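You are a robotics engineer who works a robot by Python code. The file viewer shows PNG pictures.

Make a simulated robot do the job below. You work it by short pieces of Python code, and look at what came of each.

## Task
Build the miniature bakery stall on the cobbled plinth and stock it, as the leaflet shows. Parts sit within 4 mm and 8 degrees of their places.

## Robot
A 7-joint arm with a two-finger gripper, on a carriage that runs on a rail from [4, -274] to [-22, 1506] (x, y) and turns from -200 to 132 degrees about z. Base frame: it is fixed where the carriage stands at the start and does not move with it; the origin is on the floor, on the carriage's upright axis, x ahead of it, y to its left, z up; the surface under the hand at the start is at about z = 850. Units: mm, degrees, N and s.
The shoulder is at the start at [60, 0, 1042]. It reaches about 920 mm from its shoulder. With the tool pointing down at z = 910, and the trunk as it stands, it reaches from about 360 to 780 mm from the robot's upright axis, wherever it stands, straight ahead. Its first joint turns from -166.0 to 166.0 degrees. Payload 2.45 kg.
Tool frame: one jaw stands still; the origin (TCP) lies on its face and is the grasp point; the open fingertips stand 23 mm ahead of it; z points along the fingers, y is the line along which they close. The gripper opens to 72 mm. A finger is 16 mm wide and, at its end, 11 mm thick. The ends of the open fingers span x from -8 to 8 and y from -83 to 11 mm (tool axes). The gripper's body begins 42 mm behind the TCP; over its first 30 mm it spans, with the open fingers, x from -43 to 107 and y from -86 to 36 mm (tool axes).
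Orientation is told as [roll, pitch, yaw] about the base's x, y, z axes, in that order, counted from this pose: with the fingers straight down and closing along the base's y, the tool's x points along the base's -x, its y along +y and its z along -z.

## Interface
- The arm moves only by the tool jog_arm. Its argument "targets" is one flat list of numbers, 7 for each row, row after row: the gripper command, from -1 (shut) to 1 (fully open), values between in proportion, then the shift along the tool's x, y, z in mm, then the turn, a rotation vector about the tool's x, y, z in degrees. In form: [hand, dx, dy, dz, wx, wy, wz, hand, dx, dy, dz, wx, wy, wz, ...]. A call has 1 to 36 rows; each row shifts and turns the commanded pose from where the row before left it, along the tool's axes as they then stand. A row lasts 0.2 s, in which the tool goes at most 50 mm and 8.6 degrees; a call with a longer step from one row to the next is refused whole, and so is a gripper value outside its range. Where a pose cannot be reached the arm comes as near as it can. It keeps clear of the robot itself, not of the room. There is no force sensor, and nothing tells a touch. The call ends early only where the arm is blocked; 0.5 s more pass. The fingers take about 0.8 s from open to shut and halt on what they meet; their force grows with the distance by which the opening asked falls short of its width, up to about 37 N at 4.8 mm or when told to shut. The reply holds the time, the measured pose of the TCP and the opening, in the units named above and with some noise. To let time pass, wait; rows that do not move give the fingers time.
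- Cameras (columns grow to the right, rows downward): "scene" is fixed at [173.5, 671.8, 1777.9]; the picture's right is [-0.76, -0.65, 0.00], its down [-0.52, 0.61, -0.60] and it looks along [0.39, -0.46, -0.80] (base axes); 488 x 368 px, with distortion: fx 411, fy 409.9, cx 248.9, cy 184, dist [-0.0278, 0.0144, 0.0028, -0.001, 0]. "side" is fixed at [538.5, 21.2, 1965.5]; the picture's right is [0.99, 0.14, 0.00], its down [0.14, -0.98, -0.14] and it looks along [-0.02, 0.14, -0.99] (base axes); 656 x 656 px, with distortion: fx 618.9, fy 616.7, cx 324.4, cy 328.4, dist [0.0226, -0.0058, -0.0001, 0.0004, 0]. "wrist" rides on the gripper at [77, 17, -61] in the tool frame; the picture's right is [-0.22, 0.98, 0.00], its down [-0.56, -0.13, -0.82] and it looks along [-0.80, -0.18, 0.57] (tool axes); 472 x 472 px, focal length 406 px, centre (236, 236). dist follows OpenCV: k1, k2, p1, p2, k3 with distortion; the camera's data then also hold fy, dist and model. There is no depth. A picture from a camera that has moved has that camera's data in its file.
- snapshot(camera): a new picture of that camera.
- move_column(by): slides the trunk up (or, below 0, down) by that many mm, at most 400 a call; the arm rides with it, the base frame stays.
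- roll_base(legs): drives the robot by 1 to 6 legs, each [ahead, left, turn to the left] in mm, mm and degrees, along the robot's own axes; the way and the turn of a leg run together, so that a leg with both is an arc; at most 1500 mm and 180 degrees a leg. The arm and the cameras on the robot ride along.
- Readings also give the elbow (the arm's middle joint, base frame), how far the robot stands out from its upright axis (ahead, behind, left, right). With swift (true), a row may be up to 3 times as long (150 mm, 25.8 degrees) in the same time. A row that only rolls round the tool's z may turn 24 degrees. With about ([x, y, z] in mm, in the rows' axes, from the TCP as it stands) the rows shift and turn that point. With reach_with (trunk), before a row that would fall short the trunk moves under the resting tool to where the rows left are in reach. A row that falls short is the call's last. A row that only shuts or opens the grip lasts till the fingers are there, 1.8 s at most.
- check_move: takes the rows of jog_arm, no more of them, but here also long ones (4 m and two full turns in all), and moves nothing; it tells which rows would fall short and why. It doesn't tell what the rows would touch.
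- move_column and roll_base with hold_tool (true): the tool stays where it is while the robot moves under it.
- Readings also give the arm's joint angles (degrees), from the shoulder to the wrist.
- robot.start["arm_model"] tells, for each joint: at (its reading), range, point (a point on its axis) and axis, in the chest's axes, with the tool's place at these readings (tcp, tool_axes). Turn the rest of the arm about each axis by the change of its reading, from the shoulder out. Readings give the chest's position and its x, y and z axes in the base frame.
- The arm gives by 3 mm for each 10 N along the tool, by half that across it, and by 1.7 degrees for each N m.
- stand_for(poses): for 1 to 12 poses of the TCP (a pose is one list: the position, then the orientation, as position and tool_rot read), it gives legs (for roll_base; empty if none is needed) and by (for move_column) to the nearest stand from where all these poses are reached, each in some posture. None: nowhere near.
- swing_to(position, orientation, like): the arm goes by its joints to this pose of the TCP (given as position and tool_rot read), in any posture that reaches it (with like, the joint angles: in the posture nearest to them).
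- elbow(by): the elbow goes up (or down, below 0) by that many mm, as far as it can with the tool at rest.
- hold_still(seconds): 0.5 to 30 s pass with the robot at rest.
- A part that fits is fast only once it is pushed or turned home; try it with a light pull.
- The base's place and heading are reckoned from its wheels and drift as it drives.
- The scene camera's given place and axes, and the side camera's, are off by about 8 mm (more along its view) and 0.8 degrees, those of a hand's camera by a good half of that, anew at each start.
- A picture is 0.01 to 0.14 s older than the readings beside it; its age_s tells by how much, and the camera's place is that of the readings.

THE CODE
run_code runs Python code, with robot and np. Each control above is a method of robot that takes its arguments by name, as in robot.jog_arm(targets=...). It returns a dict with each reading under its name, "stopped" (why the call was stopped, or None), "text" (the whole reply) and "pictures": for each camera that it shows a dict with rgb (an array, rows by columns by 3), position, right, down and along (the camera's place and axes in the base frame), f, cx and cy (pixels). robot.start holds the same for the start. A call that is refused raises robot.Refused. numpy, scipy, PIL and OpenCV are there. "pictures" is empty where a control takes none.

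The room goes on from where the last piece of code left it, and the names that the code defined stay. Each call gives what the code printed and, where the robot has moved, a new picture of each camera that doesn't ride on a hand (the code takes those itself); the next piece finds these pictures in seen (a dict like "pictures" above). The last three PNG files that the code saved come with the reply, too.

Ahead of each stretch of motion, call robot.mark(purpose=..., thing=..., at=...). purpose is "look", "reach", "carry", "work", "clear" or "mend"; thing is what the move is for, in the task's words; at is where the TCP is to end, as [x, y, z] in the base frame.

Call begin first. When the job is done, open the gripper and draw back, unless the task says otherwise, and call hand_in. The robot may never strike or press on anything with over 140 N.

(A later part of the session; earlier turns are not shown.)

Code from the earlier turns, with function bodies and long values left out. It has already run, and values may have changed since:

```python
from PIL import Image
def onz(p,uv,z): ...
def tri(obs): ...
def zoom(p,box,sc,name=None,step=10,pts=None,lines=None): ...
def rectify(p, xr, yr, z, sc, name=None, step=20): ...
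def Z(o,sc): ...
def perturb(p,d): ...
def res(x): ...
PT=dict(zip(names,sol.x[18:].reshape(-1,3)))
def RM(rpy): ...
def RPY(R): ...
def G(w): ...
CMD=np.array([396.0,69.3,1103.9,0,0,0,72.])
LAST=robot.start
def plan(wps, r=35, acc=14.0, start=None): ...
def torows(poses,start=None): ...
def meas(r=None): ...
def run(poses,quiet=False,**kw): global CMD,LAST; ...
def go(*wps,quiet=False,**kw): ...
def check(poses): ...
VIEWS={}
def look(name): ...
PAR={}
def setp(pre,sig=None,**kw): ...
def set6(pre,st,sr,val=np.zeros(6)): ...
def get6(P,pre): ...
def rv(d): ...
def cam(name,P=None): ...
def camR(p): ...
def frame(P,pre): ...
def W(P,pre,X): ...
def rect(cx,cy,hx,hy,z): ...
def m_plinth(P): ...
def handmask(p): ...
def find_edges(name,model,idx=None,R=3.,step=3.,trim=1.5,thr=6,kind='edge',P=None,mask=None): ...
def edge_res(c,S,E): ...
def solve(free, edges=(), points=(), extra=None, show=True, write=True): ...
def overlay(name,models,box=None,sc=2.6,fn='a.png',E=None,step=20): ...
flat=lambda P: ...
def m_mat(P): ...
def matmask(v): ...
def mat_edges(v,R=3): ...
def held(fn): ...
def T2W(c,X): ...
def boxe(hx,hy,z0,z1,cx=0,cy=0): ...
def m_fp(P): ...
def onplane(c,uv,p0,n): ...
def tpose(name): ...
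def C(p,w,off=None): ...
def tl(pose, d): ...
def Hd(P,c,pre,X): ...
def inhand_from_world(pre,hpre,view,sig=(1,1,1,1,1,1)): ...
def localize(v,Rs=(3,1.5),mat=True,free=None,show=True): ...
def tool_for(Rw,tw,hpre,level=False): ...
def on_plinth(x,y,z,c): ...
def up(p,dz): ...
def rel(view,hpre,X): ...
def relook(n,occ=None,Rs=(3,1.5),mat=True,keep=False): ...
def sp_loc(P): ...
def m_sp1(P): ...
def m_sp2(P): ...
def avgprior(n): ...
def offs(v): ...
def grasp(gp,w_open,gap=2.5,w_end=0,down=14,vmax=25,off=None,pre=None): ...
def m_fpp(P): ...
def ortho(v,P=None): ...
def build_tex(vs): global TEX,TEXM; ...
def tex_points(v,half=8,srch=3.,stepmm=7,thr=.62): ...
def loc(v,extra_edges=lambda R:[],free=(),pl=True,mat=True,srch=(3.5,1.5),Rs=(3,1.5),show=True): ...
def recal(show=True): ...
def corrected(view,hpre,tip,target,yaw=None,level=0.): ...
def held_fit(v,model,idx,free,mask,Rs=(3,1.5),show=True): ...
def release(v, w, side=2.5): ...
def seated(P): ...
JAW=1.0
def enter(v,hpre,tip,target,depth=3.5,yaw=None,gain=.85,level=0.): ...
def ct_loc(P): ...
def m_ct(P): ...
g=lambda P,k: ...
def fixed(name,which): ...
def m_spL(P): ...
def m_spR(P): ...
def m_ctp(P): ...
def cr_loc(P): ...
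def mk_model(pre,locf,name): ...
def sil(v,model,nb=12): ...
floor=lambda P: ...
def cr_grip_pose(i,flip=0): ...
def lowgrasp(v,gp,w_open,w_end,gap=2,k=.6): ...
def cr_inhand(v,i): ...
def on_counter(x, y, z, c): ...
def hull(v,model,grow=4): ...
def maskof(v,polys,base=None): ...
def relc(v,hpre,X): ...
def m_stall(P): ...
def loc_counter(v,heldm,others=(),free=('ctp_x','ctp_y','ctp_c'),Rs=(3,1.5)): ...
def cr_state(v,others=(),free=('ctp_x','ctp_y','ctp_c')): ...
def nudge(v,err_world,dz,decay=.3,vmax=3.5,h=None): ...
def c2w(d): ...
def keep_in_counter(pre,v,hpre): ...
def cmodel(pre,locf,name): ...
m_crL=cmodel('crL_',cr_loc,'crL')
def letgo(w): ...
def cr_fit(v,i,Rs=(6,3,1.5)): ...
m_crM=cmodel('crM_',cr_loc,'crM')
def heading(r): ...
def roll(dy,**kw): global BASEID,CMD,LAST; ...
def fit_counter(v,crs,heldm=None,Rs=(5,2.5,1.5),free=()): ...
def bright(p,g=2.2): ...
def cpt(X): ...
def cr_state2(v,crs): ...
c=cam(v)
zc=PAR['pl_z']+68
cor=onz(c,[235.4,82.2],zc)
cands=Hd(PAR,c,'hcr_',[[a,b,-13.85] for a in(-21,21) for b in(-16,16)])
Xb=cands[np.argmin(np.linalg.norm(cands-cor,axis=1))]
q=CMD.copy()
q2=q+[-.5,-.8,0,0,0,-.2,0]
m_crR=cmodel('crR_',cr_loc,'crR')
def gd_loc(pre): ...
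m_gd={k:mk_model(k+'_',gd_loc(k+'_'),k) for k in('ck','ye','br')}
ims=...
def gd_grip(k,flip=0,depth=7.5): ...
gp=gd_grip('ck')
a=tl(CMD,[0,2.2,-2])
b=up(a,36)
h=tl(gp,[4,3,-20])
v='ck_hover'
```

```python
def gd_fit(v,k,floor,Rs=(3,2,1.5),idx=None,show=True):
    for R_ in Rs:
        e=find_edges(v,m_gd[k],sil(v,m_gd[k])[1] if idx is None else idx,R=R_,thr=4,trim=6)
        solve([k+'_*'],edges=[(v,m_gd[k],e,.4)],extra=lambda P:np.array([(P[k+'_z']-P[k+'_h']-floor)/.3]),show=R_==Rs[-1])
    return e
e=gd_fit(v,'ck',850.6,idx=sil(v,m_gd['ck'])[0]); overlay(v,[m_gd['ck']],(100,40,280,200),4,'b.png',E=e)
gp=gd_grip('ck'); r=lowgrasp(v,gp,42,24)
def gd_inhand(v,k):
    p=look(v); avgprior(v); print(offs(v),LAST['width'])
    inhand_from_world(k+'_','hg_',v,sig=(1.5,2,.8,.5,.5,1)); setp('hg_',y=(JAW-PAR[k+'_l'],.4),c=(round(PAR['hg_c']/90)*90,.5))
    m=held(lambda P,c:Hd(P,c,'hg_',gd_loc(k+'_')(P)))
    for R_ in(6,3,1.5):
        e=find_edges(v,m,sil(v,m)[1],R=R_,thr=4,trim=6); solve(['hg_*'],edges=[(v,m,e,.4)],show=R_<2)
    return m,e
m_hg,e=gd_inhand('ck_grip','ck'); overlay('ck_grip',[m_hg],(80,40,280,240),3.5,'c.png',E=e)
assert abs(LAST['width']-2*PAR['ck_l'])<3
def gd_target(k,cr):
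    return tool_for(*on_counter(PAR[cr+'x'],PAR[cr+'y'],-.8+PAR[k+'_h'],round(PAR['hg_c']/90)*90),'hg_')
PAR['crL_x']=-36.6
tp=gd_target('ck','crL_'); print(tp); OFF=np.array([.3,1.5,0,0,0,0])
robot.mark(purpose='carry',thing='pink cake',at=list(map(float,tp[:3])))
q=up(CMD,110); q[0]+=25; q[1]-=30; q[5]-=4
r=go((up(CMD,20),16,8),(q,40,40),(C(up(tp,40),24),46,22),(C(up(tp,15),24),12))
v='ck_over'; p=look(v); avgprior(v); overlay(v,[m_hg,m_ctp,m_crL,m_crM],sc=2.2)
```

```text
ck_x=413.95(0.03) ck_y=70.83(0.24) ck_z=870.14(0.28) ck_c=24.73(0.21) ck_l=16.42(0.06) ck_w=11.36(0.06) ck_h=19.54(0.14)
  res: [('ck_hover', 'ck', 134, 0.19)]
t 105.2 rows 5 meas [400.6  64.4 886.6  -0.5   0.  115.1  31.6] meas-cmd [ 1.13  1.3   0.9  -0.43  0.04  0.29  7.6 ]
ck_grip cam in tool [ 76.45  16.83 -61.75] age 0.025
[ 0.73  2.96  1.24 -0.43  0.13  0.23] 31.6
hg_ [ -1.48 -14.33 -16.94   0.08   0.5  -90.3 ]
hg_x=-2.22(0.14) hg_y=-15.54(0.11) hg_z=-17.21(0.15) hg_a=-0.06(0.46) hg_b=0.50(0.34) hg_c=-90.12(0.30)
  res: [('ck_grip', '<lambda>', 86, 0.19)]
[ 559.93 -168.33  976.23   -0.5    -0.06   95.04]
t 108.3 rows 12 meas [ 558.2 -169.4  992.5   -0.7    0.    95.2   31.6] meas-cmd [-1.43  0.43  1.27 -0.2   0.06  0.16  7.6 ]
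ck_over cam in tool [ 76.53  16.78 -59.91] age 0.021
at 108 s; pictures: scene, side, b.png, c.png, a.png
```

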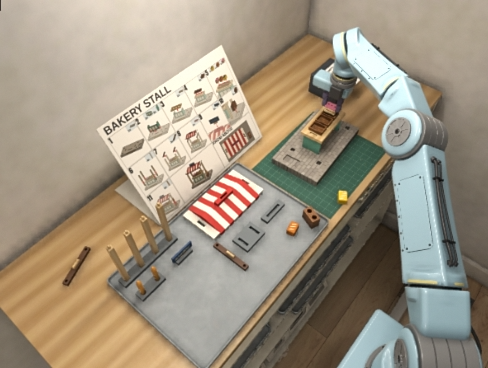

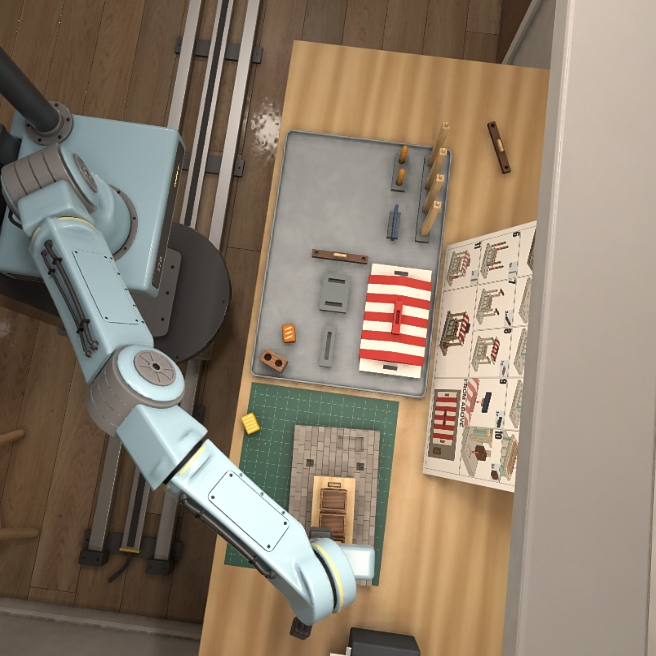

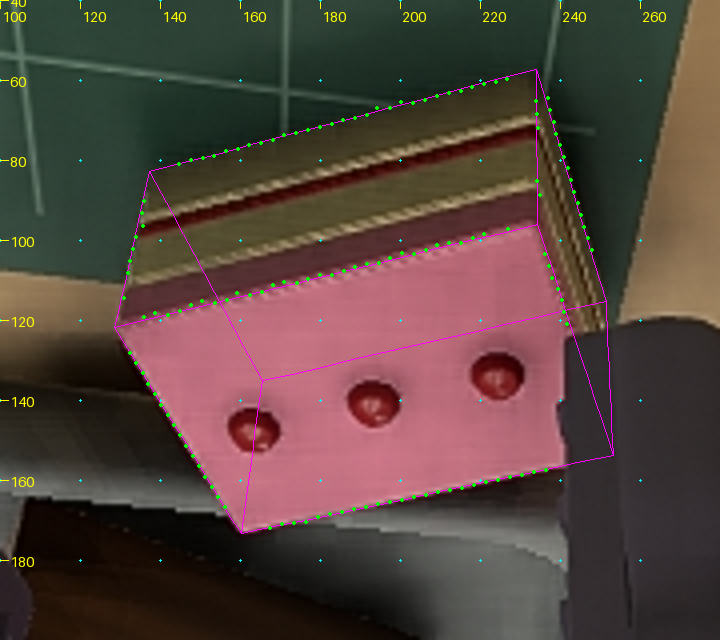

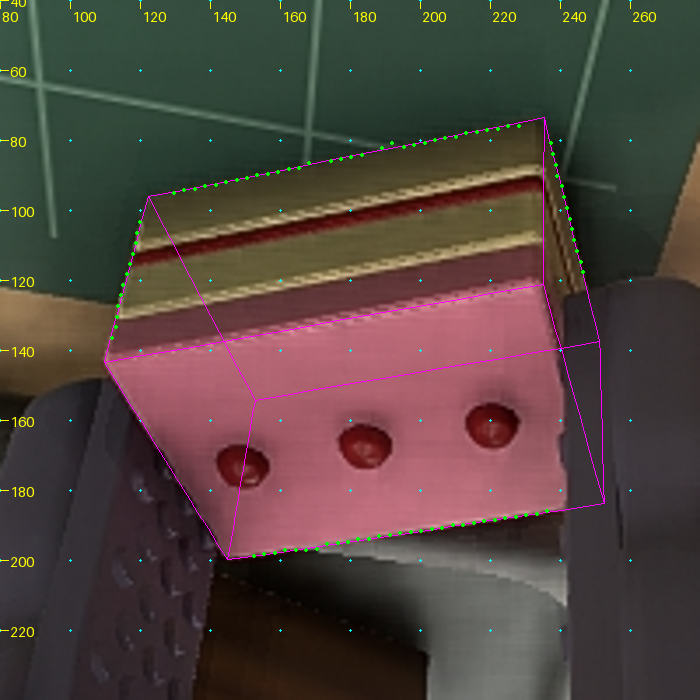

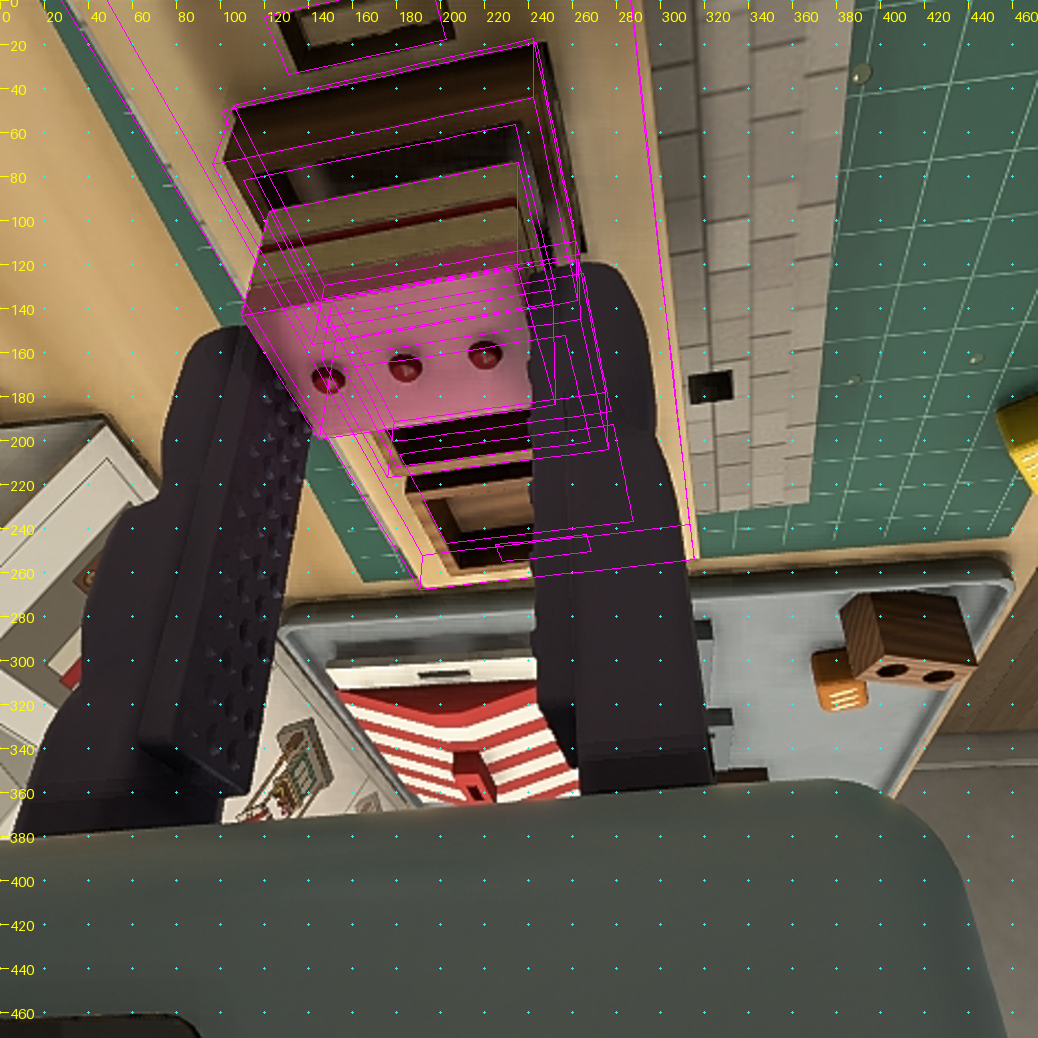

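```python
CRS=[m_crL,m_crM,m_crR]
def gd_state(v,k,cr,m_cr_,fit=True):
    for R_ in(2.5,1.5):
        e=find_edges(v,m_hg,sil(v,m_hg)[1],R=R_,thr=4,trim=6,mask=maskof(v,[])); solve(['hg_*'],edges=[(v,m_hg,e,.4)],show=False)
    p=VIEWS[v]; p['occ']=[hull(v,m_hg),hull(v,m_stall)]+[hull(v,m) for m in CRS]; p.pop('_m',None); loc(v,show=False)
    if fit:
        setp(cr,x=(PAR[cr+'x'],1),y=(PAR[cr+'y'],1),c=(PAR[cr+'c'],.6))
        for R_ in(4,2,1.5):
            e=find_edges(v,m_cr_,[0,1,2,3,12,13,14,15],R=R_,thr=4,mask=maskof(v,[hull(v,m_hg,3)]+GOCC(v))); solve([cr+'x',cr+'y',cr+'c'],edges=[(v,m_cr_,e,.3)],show=R_<2)
    X=relc(v,'hg_',[[0,0,-PAR[k+'_h']],[10,0,-PAR[k+'_h']]]); d=X[1]-X[0]
    err=X[0]-[PAR[cr+'x'],PAR[cr+'y'],-.8]; print('error',err,'yaw',(np.degrees(np.arctan2(d[1],d[0]))-PAR[cr+'c']+90)%180-90); return err,e
GOCC=lambda v:[]
err,e=gd_state(v,'ck','crL_',m_crL); overlay(v,[m_hg,m_crL],(80,0,290,220),4,'b.png',E=e)
assert np.abs(err[:2]).max()<4
nudge(v,c2w(err),-err[2]-.8,decay=.4,vmax=6,h=2.5)
v='ck_in'; p=look(v); avgprior(v); err,e=gd_state(v,'ck','crL_',m_crL); overlay(v,[],(60,0,300,240),3.5)
```

```text
tex 65 med px [0.2  0.05]
  true [ 558.52 -168.47  992.3    -0.79   -0.04   95.18] true-cmd [-1.11  1.35  1.07 -0.29  0.02  0.14] v [-0.03 -1.21  0.71  0.02  0.03  0.06] sd [0.13 0.12 0.21 0.04 0.04 0.03]
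crL_x=-37.51(0.04) crL_y=0.89(0.04) crL_c=-90.33(0.16)
  res: [('ck_over', 'crL', 132, 0.52)]
error [ 0.73  0.42 16.15] yaw 0.531885820380225
  nudge [ 0.04 -0.55] -16.950378983292556
t 109.3 rows 4 meas [ 558.6 -170.3  977.1   -0.9    0.2   95.2   31.6] meas-cmd [-1.07  0.07  2.82 -0.4   0.26  0.16  7.6 ]
ck_in cam in tool [ 76.23  16.62 -60.3 ] age 0.028
  tex 74 med px [0.23 0.05]
  true [ 559.6  -168.81  976.65   -0.97    0.09   95.17] true-cmd [-0.07  1.57  2.37 -0.48  0.15  0.14] v [ 0.7  -1.08 -0.05 -0.02 -0.05 -0.01] sd [0.11 0.1  0.1  0.03 0.04 0.02]
crL_x=-37.71(0.04) crL_y=0.92(0.04) crL_c=-89.41(0.13)
  res: [('ck_in', 'crL', 26, 0.24)]
error [ 0.52 -0.84  0.54] yaw -0.2042926563604368
at 109 s; pictures: scene, side, b.png, a.png
```

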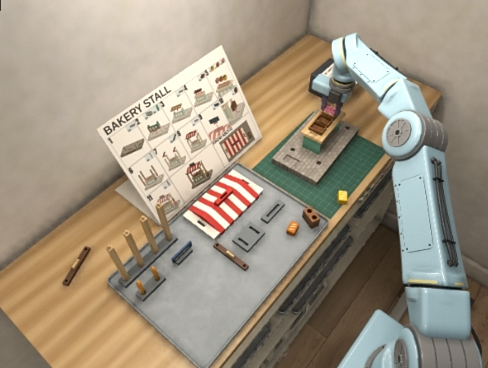

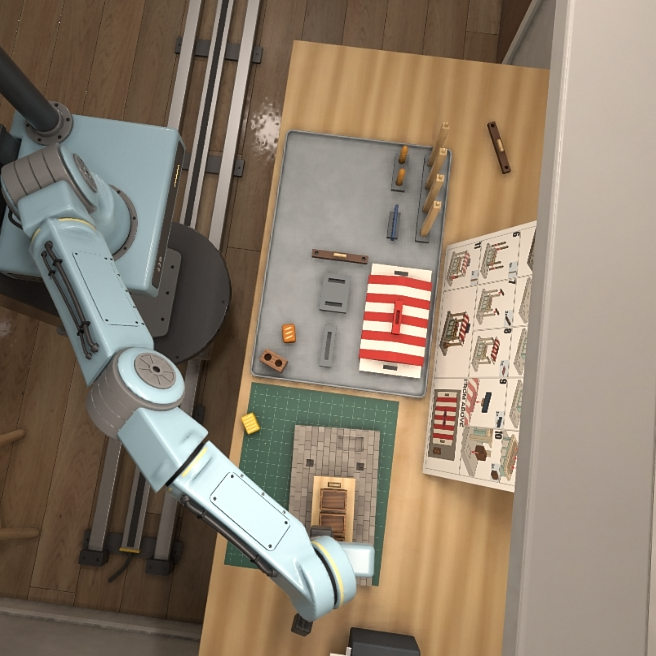

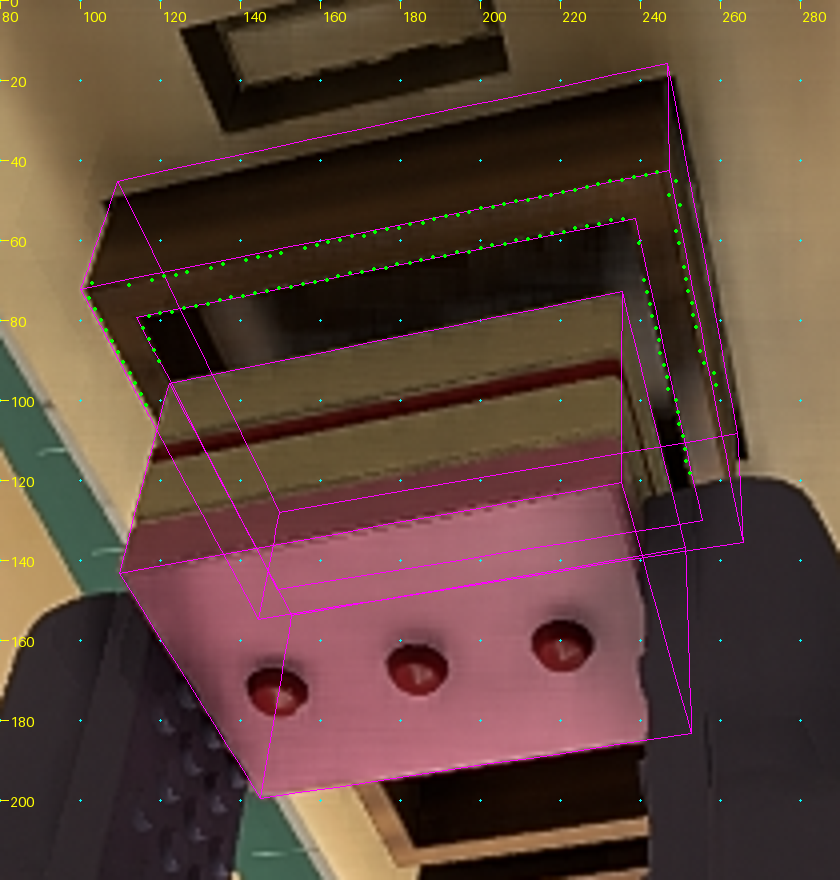

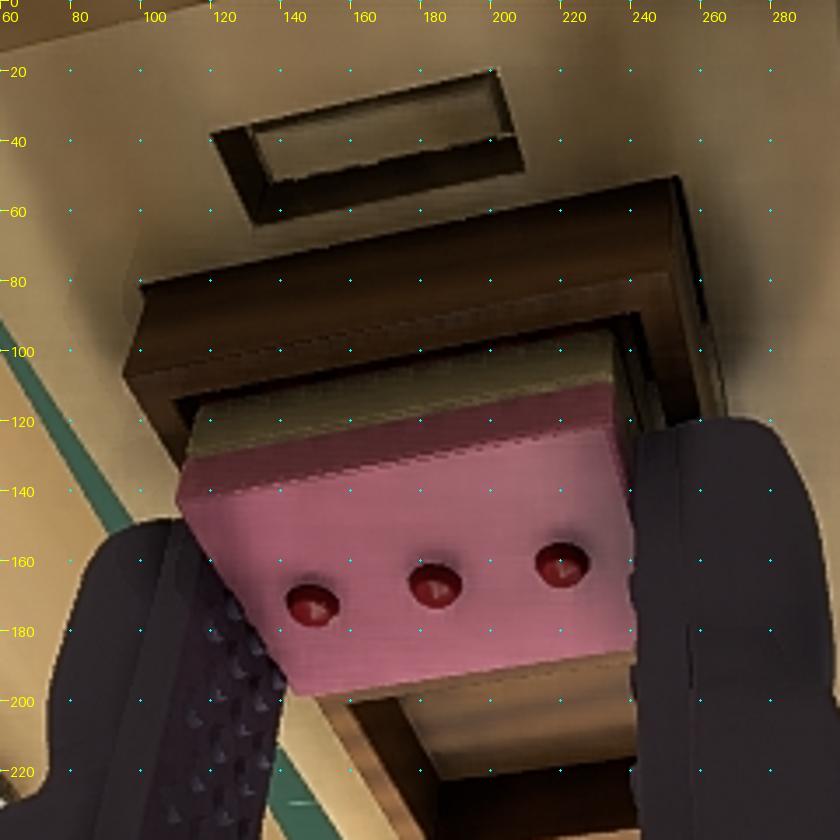

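```python
keep_in_counter('gL_','ck_in','hg_'); m_gL=cmodel('gL_',gd_loc('ck_'),'gL')
def unload_open(w,dz=1.2):
    q=up(CMD,dz); q2=q.copy(); q2[6]=w; return run([q,q2],quiet=True)
robot.mark(purpose='clear',thing='pink cake',at=[557,-169,1010]); unload_open(43)
setp('br_',y=(173.5,3),z=(875,3),h=(20,2),l=(16.3,1),w=(11.3,1))
gp=gd_grip('br',-180); robot.mark(purpose='reach',thing='loaf',at=list(map(float,gp[:3])))
OFF=np.array([-.3,1.5,0,0,0,0]); a=tl(CMD,[0,2.5,-2]); b=up(a,30); h=tl(gp,[4,3,-22])
r=go((a,5,1),(b,25,16),(C(up(h,75)+[12,-30,0,0,0,12],43),46,40),(C(up(h,12),43),20,6),(C(h,43),10))
v='br_hover'; p=look(v); avgprior(v); print(offs(v))
e=gd_fit(v,'br',855.1,Rs=(6,3,1.5)); overlay(v,[m_gd['br']],(0,0,320,260),3.5,E=e)
```

```text
t 113.8 rows 16 meas [439.4 189.4 913.7  -0.1   0.   12.   43.1] meas-cmd [-0.98  0.33  1.2  -0.1   0.    0.    0.1 ]
br_hover cam in tool [ 75.87  18.58 -60.03] age 0.025
[-0.66  1.76  0.68 -0.08  0.09  0.04]
br_x=448.25(0.24) br_y=173.23(0.05) br_z=874.55(0.31) br_c=102.97(0.29) br_l=15.85(0.06) br_w=10.21(0.09) br_h=19.46(0.19)
  res: [('br_hover', 'br', 85, 0.07)]
at 114 s; pictures: scene, side, a.png
```

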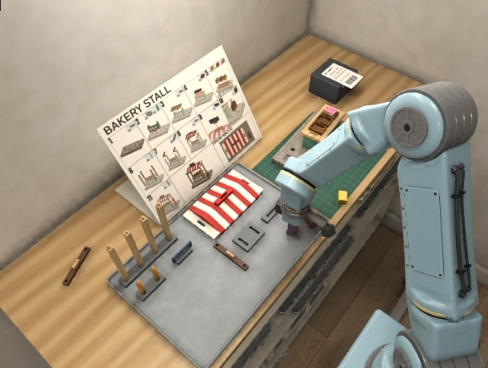

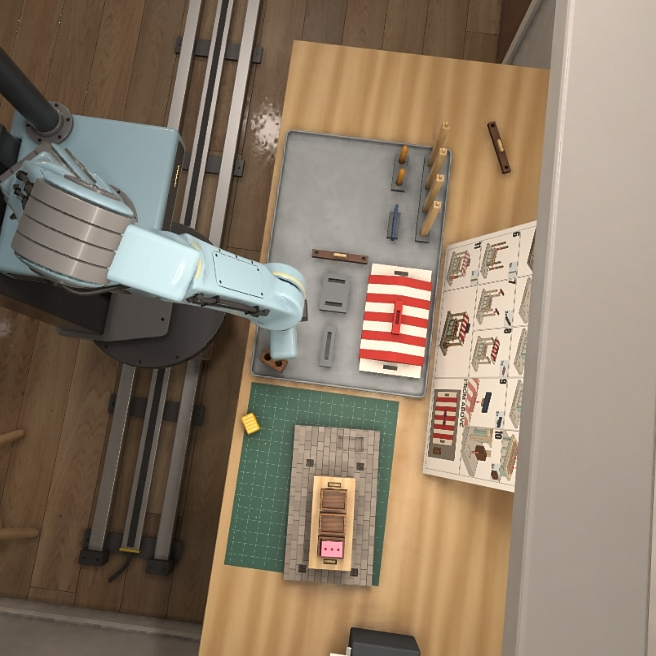

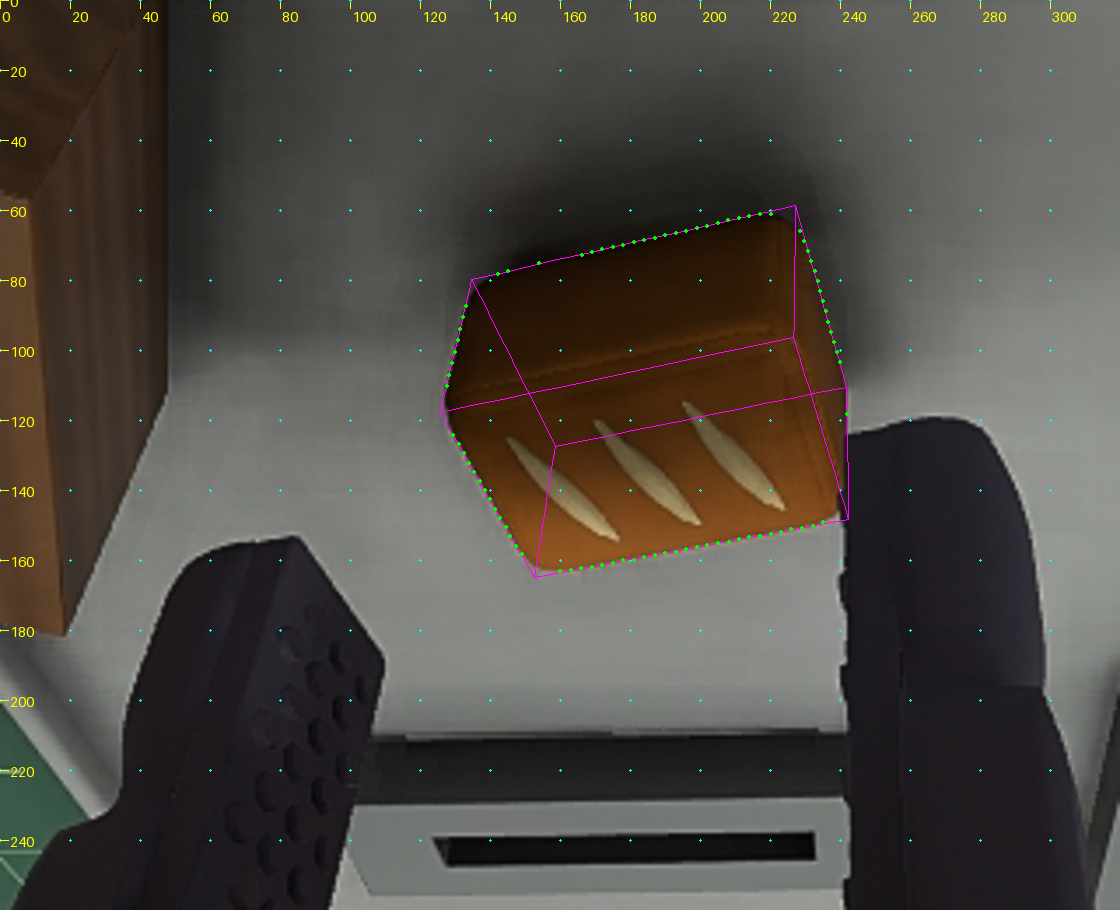

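```python
def gd_cycle(vh,k,flip,cr,m_cr_,label,rnd=.6,via=(25,-30,0)):
    global tp,m_hg,OFF,v
    gp=tl(gd_grip(k,flip,depth=7.8),[0,rnd,0]); robot.mark(purpose='reach',thing=label,at=list(map(float,gp[:3])))
    lowgrasp(vh,gp,42,24)
    v=k+'_grip'; p=look(v); avgprior(v); print(offs(v),LAST['width'])
    inhand_from_world(k+'_','hg_',v,sig=(1.5,2,.8,.5,.5,1)); setp('hg_',y=(-15.5,.4),c=(round(PAR['hg_c']/90)*90,.5))
    m_hg=held(lambda P,c:Hd(P,c,'hg_',gd_loc(k+'_')(P)))
    for R_ in(6,3,1.5):
        e=find_edges(v,m_hg,sil(v,m_hg)[1],R=R_,thr=4,trim=6); solve(['hg_*'],edges=[(v,m_hg,e,.4)],show=R_<2)
    overlay(v,[m_hg],(80,40,280,240),3,'c.png',E=e)
    assert abs(LAST['width']-32)<3
    tp=gd_target(k,cr); print(tp); OFF=np.array([0,1.5,.5,0,0,0])
    robot.mark(purpose='carry',thing=label,at=list(map(float,tp[:3])))
    q=up(CMD,110); q[0]+=via[0]; q[1]+=via[1]; q[5]+=via[2]
    go((up(CMD,22),16,8),(q,40,40),(C(up(tp,45),24),46,22),(C(up(tp,15),24),12))
    v=k+'_over'; p=look(v); avgprior(v)
    err,e=gd_state(v,k,cr,m_cr_); overlay(v,[m_hg,m_cr_],(60,0,300,240),3.5,'b.png',E=e)
    return err
GOCC=lambda v:[hull(v,m_gL,2)]
setp('crM_',a=(0,.01),b=(0,.01),z=(10.3,.1))
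err=gd_cycle('br_hover','br',-180,'crM_',m_crM,'loaf',via=(15,-30,12))
```

```text
t 115.5 rows 5 meas [445.  186.9 890.4   0.    0.2  13.   31.7] meas-cmd [-0.11 -0.62  1.06 -0.05  0.25  0.05  7.7 ]
br_grip cam in tool [ 76.22  19.7  -59.33] age 0.033
[ 0.07  1.24  0.4  -0.15  0.15  0.05] 31.7
hg_ [ -0.47 -15.8  -15.22  -0.09  -0.1   89.97]
hg_x=-0.59(0.15) hg_y=-15.70(0.11) hg_z=-14.79(0.14) hg_a=-0.23(0.47) hg_b=-0.24(0.36) hg_c=89.97(0.34)
  res: [('br_grip', '<lambda>', 66, 0.19)]
[ 557.16 -134.23  973.79   -0.24    0.23   94.95]
t 119.0 rows 15 meas [ 558.4 -136.1  986.8   -0.5    0.2   95.2   31.7] meas-cmd [ 1.24 -0.37 -1.49 -0.26 -0.03  0.25  7.7 ]
br_over cam in tool [ 76.76  17.88 -61.59] age 0.019
  tex 51 med px [0.16 0.05]
  true [ 558.39 -135.43  987.12   -0.55    0.22   95.15] true-cmd [ 1.23  0.3  -1.17 -0.31 -0.01  0.21] v [ 0.89 -1.12 -0.37 -0.02 -0.03 -0.01] sd [0.13 0.12 0.21 0.05 0.04 0.03]
crM_x=-0.81(0.03) crM_y=0.47(0.04) crM_c=90.00(0.16)
  res: [('br_over', 'crM', 125, 0.22)]
error [-1.36 -1.96 13.52] yaw 0.18619459362153634
at 119 s; pictures: scene, side, c.png, b.png
```

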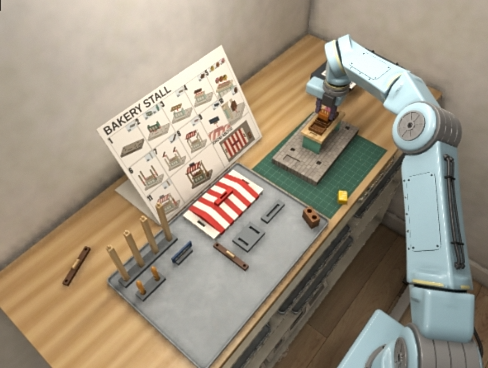

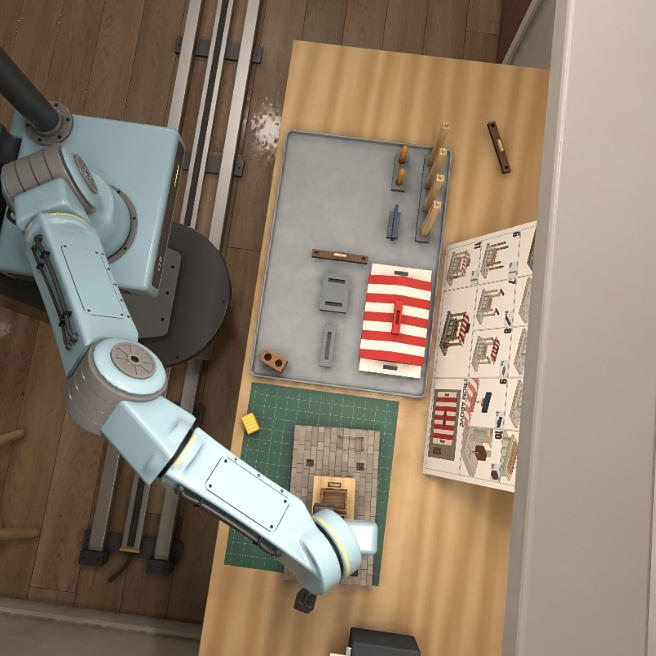

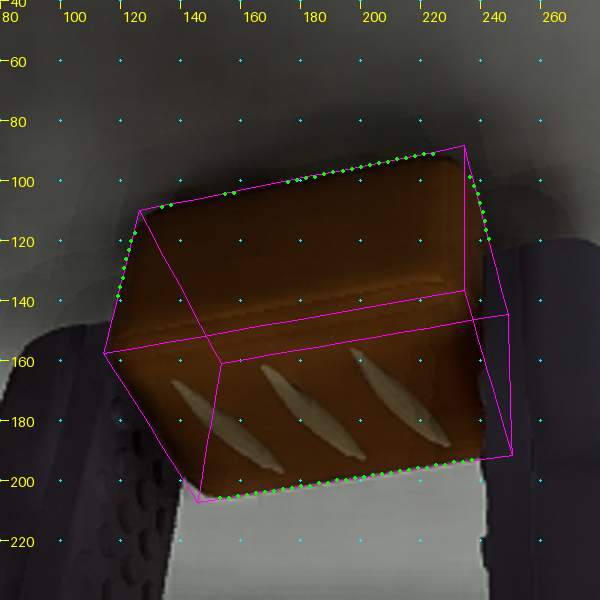

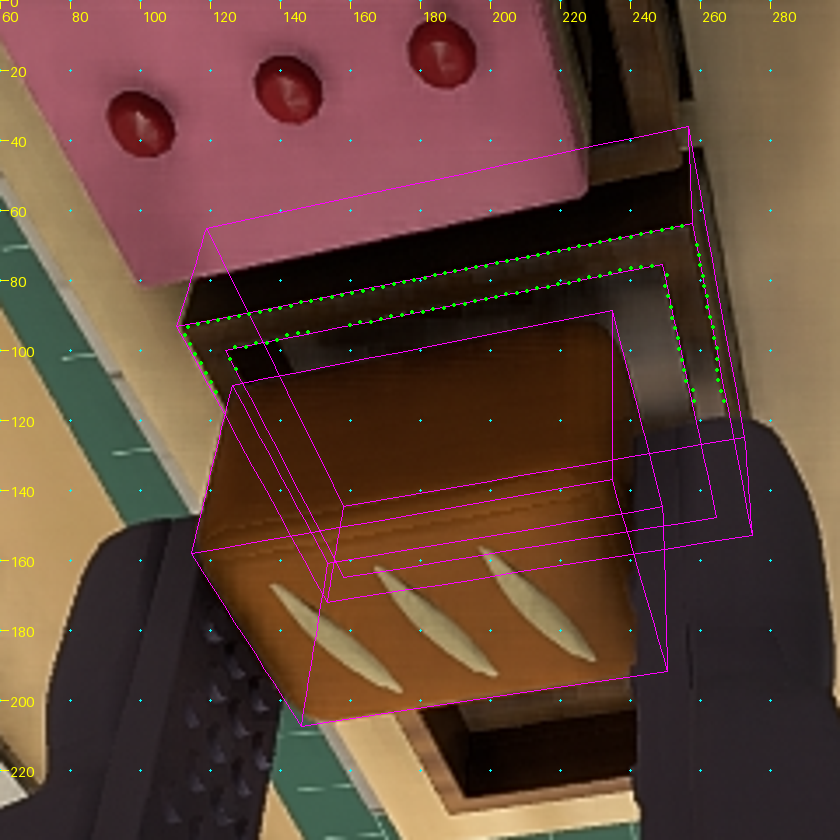

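```python
nudge(v,c2w(err),-err[2]+.3,decay=.3,vmax=6,h=1)
v='br_in'; p=look(v); avgprior(v); err,e=gd_state(v,'br','crM_',m_crM,fit=False); overlay(v,[],(60,0,300,240),3,'b.png')
assert np.abs(err).max()<2
keep_in_counter('gM_','br_in','hg_'); m_gM=cmodel('gM_',gd_loc('br_'),'gM')
robot.mark(purpose='clear',thing='loaf',at=[555,-134,1005]); unload_open(43,dz=max(0,min(1,offs(v)[2])))
setp('ye_',z=(870.3,3),h=(19.6,1),l=(16,1),w=(10.6,1))
gp=gd_grip('ye'); robot.mark(purpose='reach',thing='yellow pastry',at=list(map(float,gp[:3])))
OFF=np.array([-.3,1.5,.3,0,0,0]); a=tl(CMD,[0,2.5,-2]); b=up(a,30); h=tl(gp,[4,3,-22])
r=go((a,5,1),(b,25,16),(C(up(h,85)+[15,-15,0,0,0,10],43),46,40),(C(up(h,12),43),20,6),(C(h,43),10))
v='ye_hover'; p=look(v); avgprior(v); print(offs(v))
e=gd_fit(v,'ye',850.6,Rs=(6,3,1.5)); overlay(v,[m_gd['ye']],(0,0,320,260),3.2,E=e)
```

```text
nudge [-1.7   0.98] -13.218596295188943
t 120.0 rows 3 meas [ 556.1 -135.   976.8   -0.5    0.2   95.1   31.7] meas-cmd [ 0.64 -0.25  1.73 -0.26 -0.03  0.15  7.7 ]
br_in cam in tool [ 76.59  16.64 -59.58] age 0.02
  tex 54 med px [0.16 0.08]
  true [ 556.47 -134.5   975.46   -0.56    0.21   95.11] true-cmd [ 1.01  0.25  0.39 -0.32 -0.02  0.16] v [-0.03 -1.66 -0.16 -0.09  0.01  0.04] sd [0.12 0.12 0.2  0.05 0.04 0.03]
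error [-0.67 -0.01  2.14] yaw 0.30296025462219234
Traceback (most recent call last):
  File "code68", line 4, in <module>
    assert np.abs(err).max()<2
           ^^^^^^^^^^^^^^^^^^^
AssertionError
at 120 s; pictures: scene, side, b.png
```

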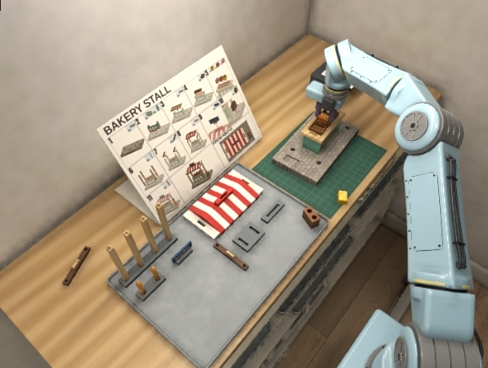

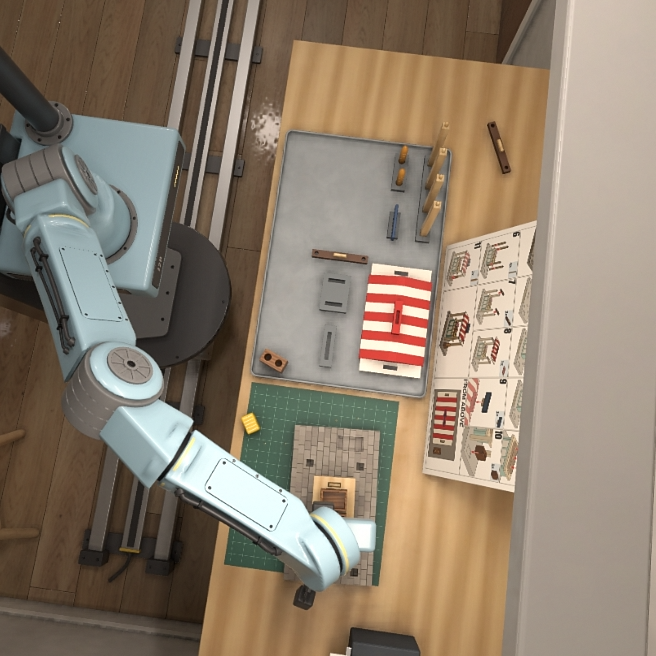

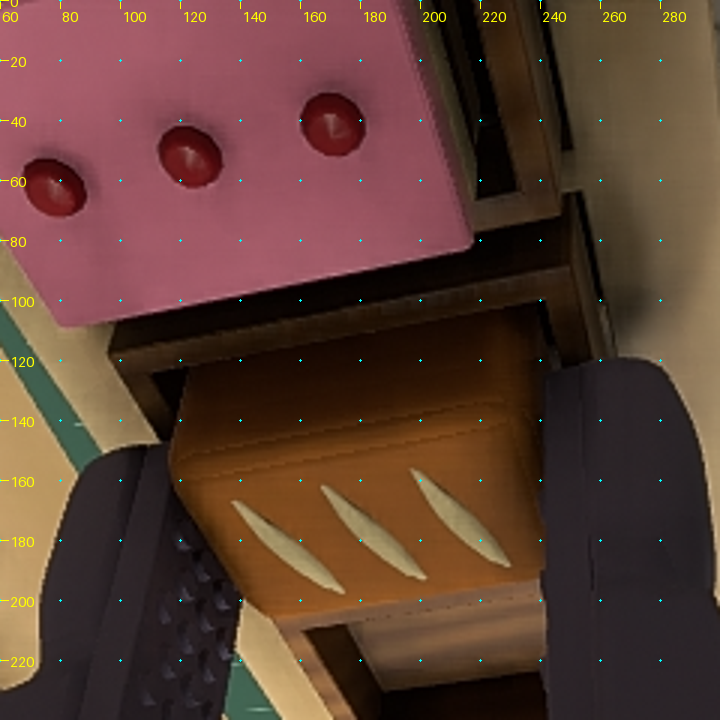

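```python
keep_in_counter('gM_','br_in','hg_'); PAR['gM_z']-=1.5; m_gM=cmodel('gM_',gd_loc('br_'),'gM')
robot.mark(purpose='clear',thing='loaf',at=[555,-134,1005]); unload_open(43,dz=-1.2)
setp('ye_',z=(870.3,3),h=(19.6,1),l=(16,1),w=(10.6,1))
gp=gd_grip('ye'); robot.mark(purpose='reach',thing='yellow pastry',at=list(map(float,gp[:3])))
OFF=np.array([-.3,1.5,.3,0,0,0]); a=tl(CMD,[0,2.5,-2]); b=up(a,30); h=tl(gp,[4,3,-22])
r=go((a,5,1),(b,25,16),(C(up(h,85)+[15,-15,0,0,0,10],43),46,40),(C(up(h,12),43),20,6),(C(h,43),10))
v='ye_hover'; p=look(v); avgprior(v); print(offs(v))
e=gd_fit(v,'ye',850.6,Rs=(6,3,1.5)); overlay(v,[m_gd['ye']],(0,0,320,260),3.2,E=e)
```

```text
t 124.0 rows 14 meas [392.3  15.6 906.8   0.    0.1  35.2  42.7] meas-cmd [ 0.1   0.15 -0.7   0.    0.1   0.2  -0.3 ]
ye_hover cam in tool [ 76.33  18.77 -61.57] age 0.04
[ 0.07  1.69 -0.27 -0.14  0.03  0.12]
ye_x=405.43(0.24) ye_y=4.04(0.07) ye_z=870.53(0.31) ye_c=-57.14(0.28) ye_l=16.10(0.06) ye_w=10.60(0.09) ye_h=19.93(0.20)
  res: [('ye_hover', 'ye', 92, 0.11)]
at 124 s; pictures: scene, side, a.png
```

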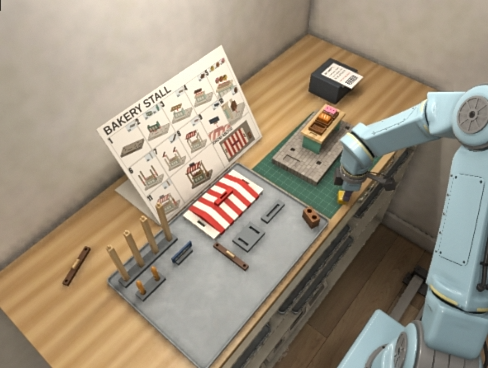

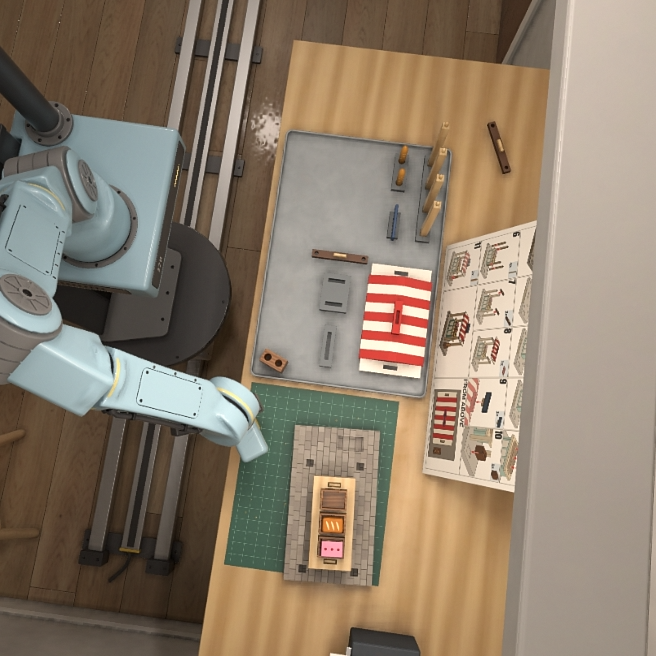

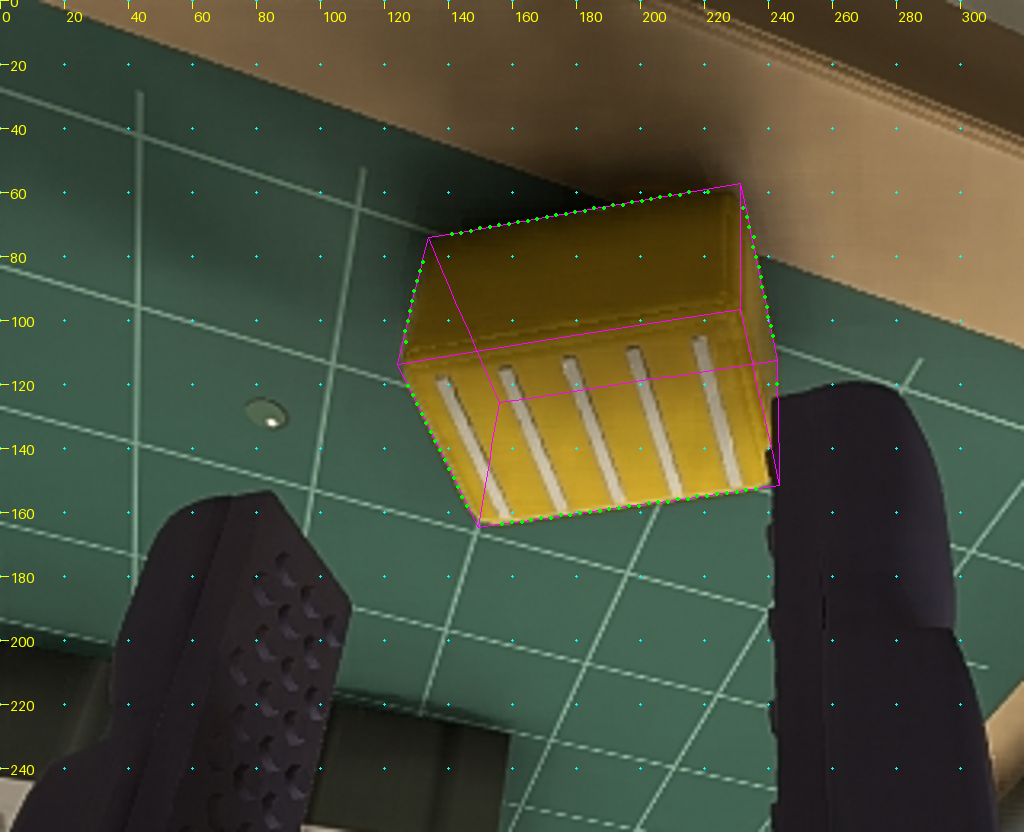

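```python
GOCC=lambda v:[hull(v,m_gL,2),hull(v,m_gM,3)]
err=gd_cycle('ye_hover','ye',0,'crR_',m_crR,'yellow pastry',rnd=.4,via=(15,-5,12))
assert np.abs(err[:2]).max()<4 and err[2]>12
nudge(v,c2w(err),-err[2]-.2+.5*offs(v)[2],decay=.3,vmax=6,h=1)
v='ye_in'; p=look(v); avgprior(v); err,e=gd_state(v,'ye','crR_',m_crR,fit=False); overlay(v,[],(60,0,300,240),3,'a.png')
```

```text
t 125.8 rows 5 meas [398.   16.1 885.6  -0.1   0.1  33.   31.5] meas-cmd [ 1.19 -0.2  -0.29 -0.18  0.12  0.22  7.5 ]
ye_grip cam in tool [ 76.1   18.01 -60.3 ] age 0.041
[ 1.36  1.17 -0.61 -0.11  0.12  0.14] 31.5
hg_ [ -1.18 -15.21 -14.76   0.1    0.03 -90.07]
hg_x=-1.05(0.15) hg_y=-15.60(0.11) hg_z=-15.79(0.14) hg_a=0.15(0.46) hg_b=0.08(0.35) hg_c=-89.96(0.32)
  res: [('ye_grip', '<lambda>', 82, 0.12)]
[553.34 -96.44 975.31  -0.08   0.15  94.88]
t 128.9 rows 13 meas [552.5 -97.5 989.6  -0.1   0.2  95.2  31.5] meas-cmd [-0.84  0.44 -0.21 -0.02  0.05  0.32  7.5 ]
ye_over cam in tool [ 76.32  17.66 -61.06] age 0.027
  tex 43 med px [0.16 0.05]
  true [552.88 -96.65 989.74  -0.17   0.22  95.09] true-cmd [-0.46  1.29 -0.07 -0.09  0.07  0.22] v [ 1.04 -1.4  -0.04 -0.03 -0.08 -0.01] sd [0.11 0.11 0.18 0.05 0.04 0.03]
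crR_x=36.37(0.03) crR_y=0.76(0.03) crR_c=90.34(0.14)
  res: [('ye_over', 'crR', 139, 0.21)]
error [ 0.28  0.1  14.23] yaw -0.06976634920221159
  nudge [-0.01 -0.19] -14.467440013607016
t 129.8 rows 3 meas [552.2 -99.7 975.5  -0.1   0.2  95.2  31.5] meas-cmd [-1.13 -1.58  0.16 -0.02  0.05  0.32  7.5 ]
ye_in cam in tool [ 75.03  16.34 -61.97] age 0.028
  tex 38 med px [0.14 0.05]
  true [553.19 -97.7  975.86  -0.14   0.19  95.11] true-cmd [-0.13  0.42  0.52 -0.06  0.04  0.23] v [ 0.43 -1.74 -0.83 -0.07  0.   -0.02] sd [0.1  0.09 0.15 0.05 0.04 0.03]
error [-1.71  0.44  0.96] yaw -0.3158988752194034
at 130 s; pictures: scene, side, c.png, b.png, a.png
```

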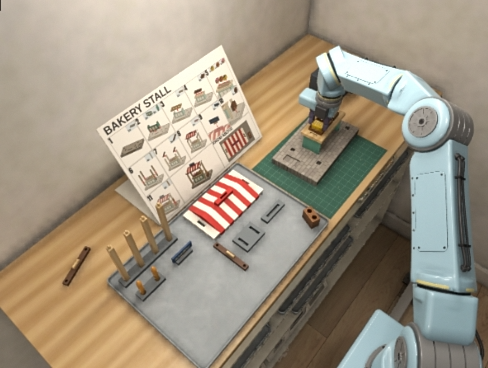

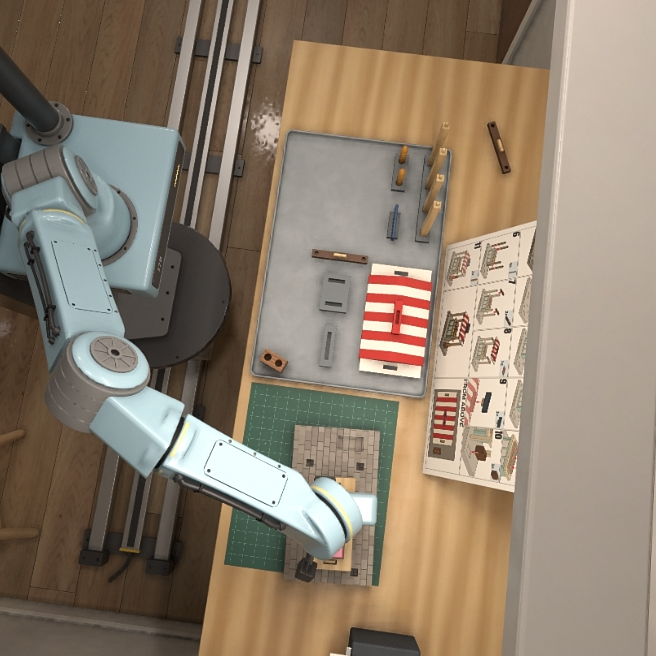

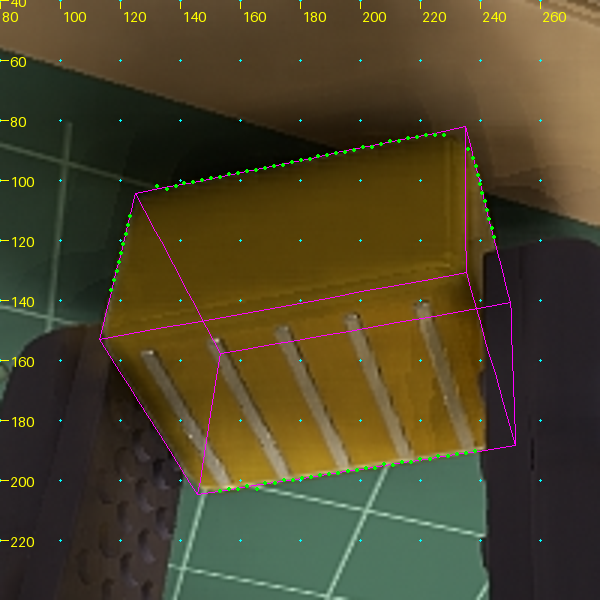

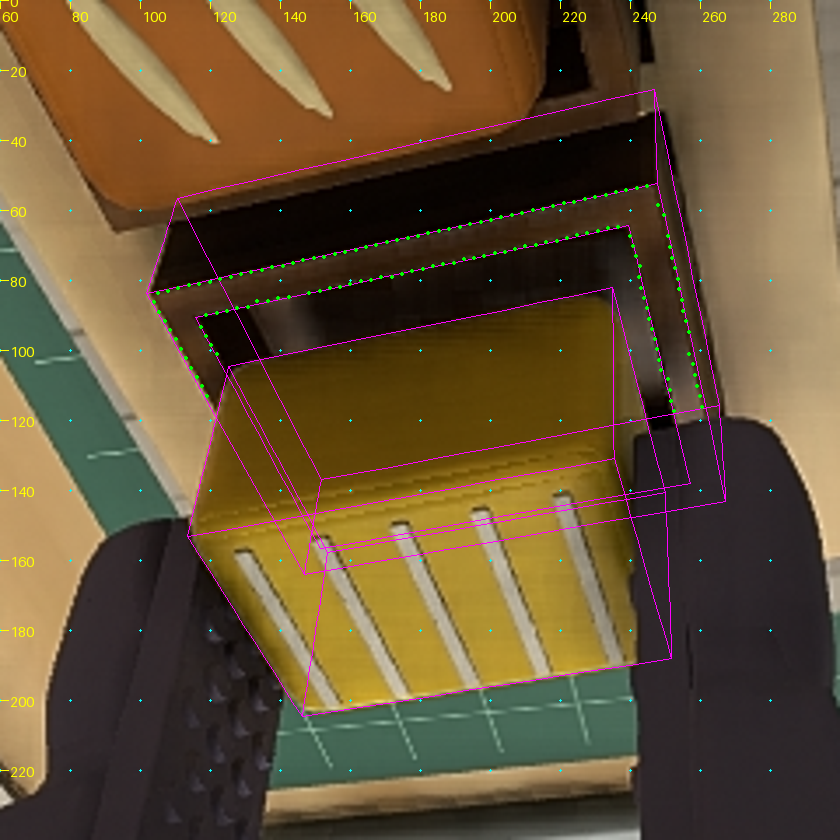

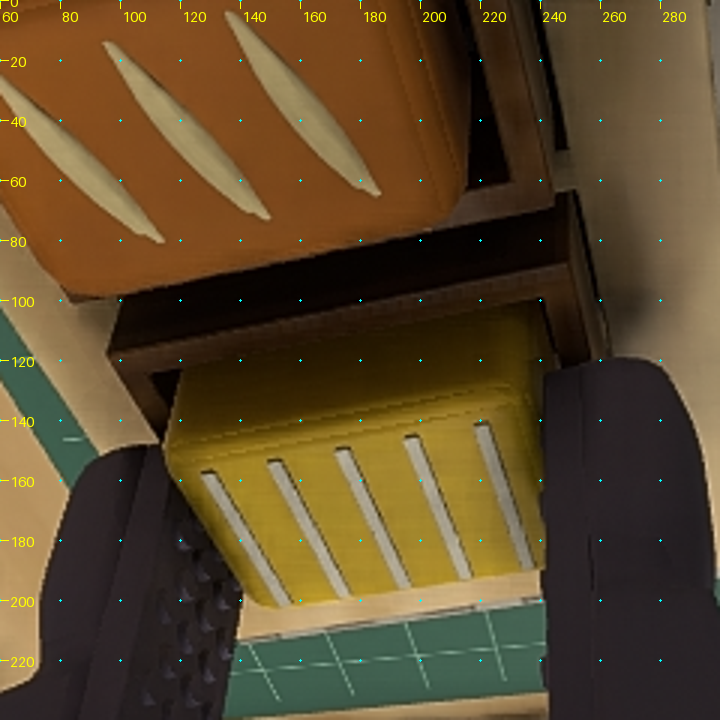

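```python
keep_in_counter('gR_','ye_in','hg_'); PAR['gR_x']+=1; m_gR=cmodel('gR_',gd_loc('ye_'),'gR')
setp('po_',w=(6,.2),h=(150,5),pr=(3,1),ph=(8,2))
def po_loc(P):
    w,r_,ph=P['po_w'],P['po_pr'],P['po_ph']; S=boxe(w,w,-P['po_h'],0)
    a=np.linspace(0,2*np.pi,13); S+=[[[r_*np.cos(a[i]),r_*np.sin(a[i]),ph],[r_*np.cos(a[i+1]),r_*np.sin(a[i+1]),ph]] for i in range(12)]
    return S
for i in(1,2,3,4):
    X=PT['p%d'%i]; setp('p%d_'%i,x=(X[0]-.5,3),y=(X[1]-1,3),z=(1005,4),c=(.8,1),a=(0,.3),b=(0,.3))
m_po={i:mk_model('p%d_'%i,po_loc,'p%d'%i) for i in(1,2,3,4)}
overlay('roll1',list(m_po.values()),(90,220,210,380),6,'a.png',step=0); overlay('sd',list(m_po.values()),(405,115,460,245),8,'b.png',step=0)
poses=[[661,398,1000,0,16,90.8],[661,538,1000,0,16,90.8],[661,538,1050,0,16,90.8]]
for x,y in((44,-88),(-44,-88),(44,88),(-44,88)):
    X=W(PAR,'pl_',[x-5,y,0]); poses+=[[X[0],X[1],1005,0,16,94.4],[X[0],X[1],1050,0,16,94.4]]
print(robot.stand_for(poses=[list(map(float,p)) for p in poses]))
```

```text
{'stopped': None, 'text': 'legs: None\nby: None', 'legs': None, 'by': None, 'pictures': {}}
at 130 s; pictures: scene, side, a.png, b.png
```

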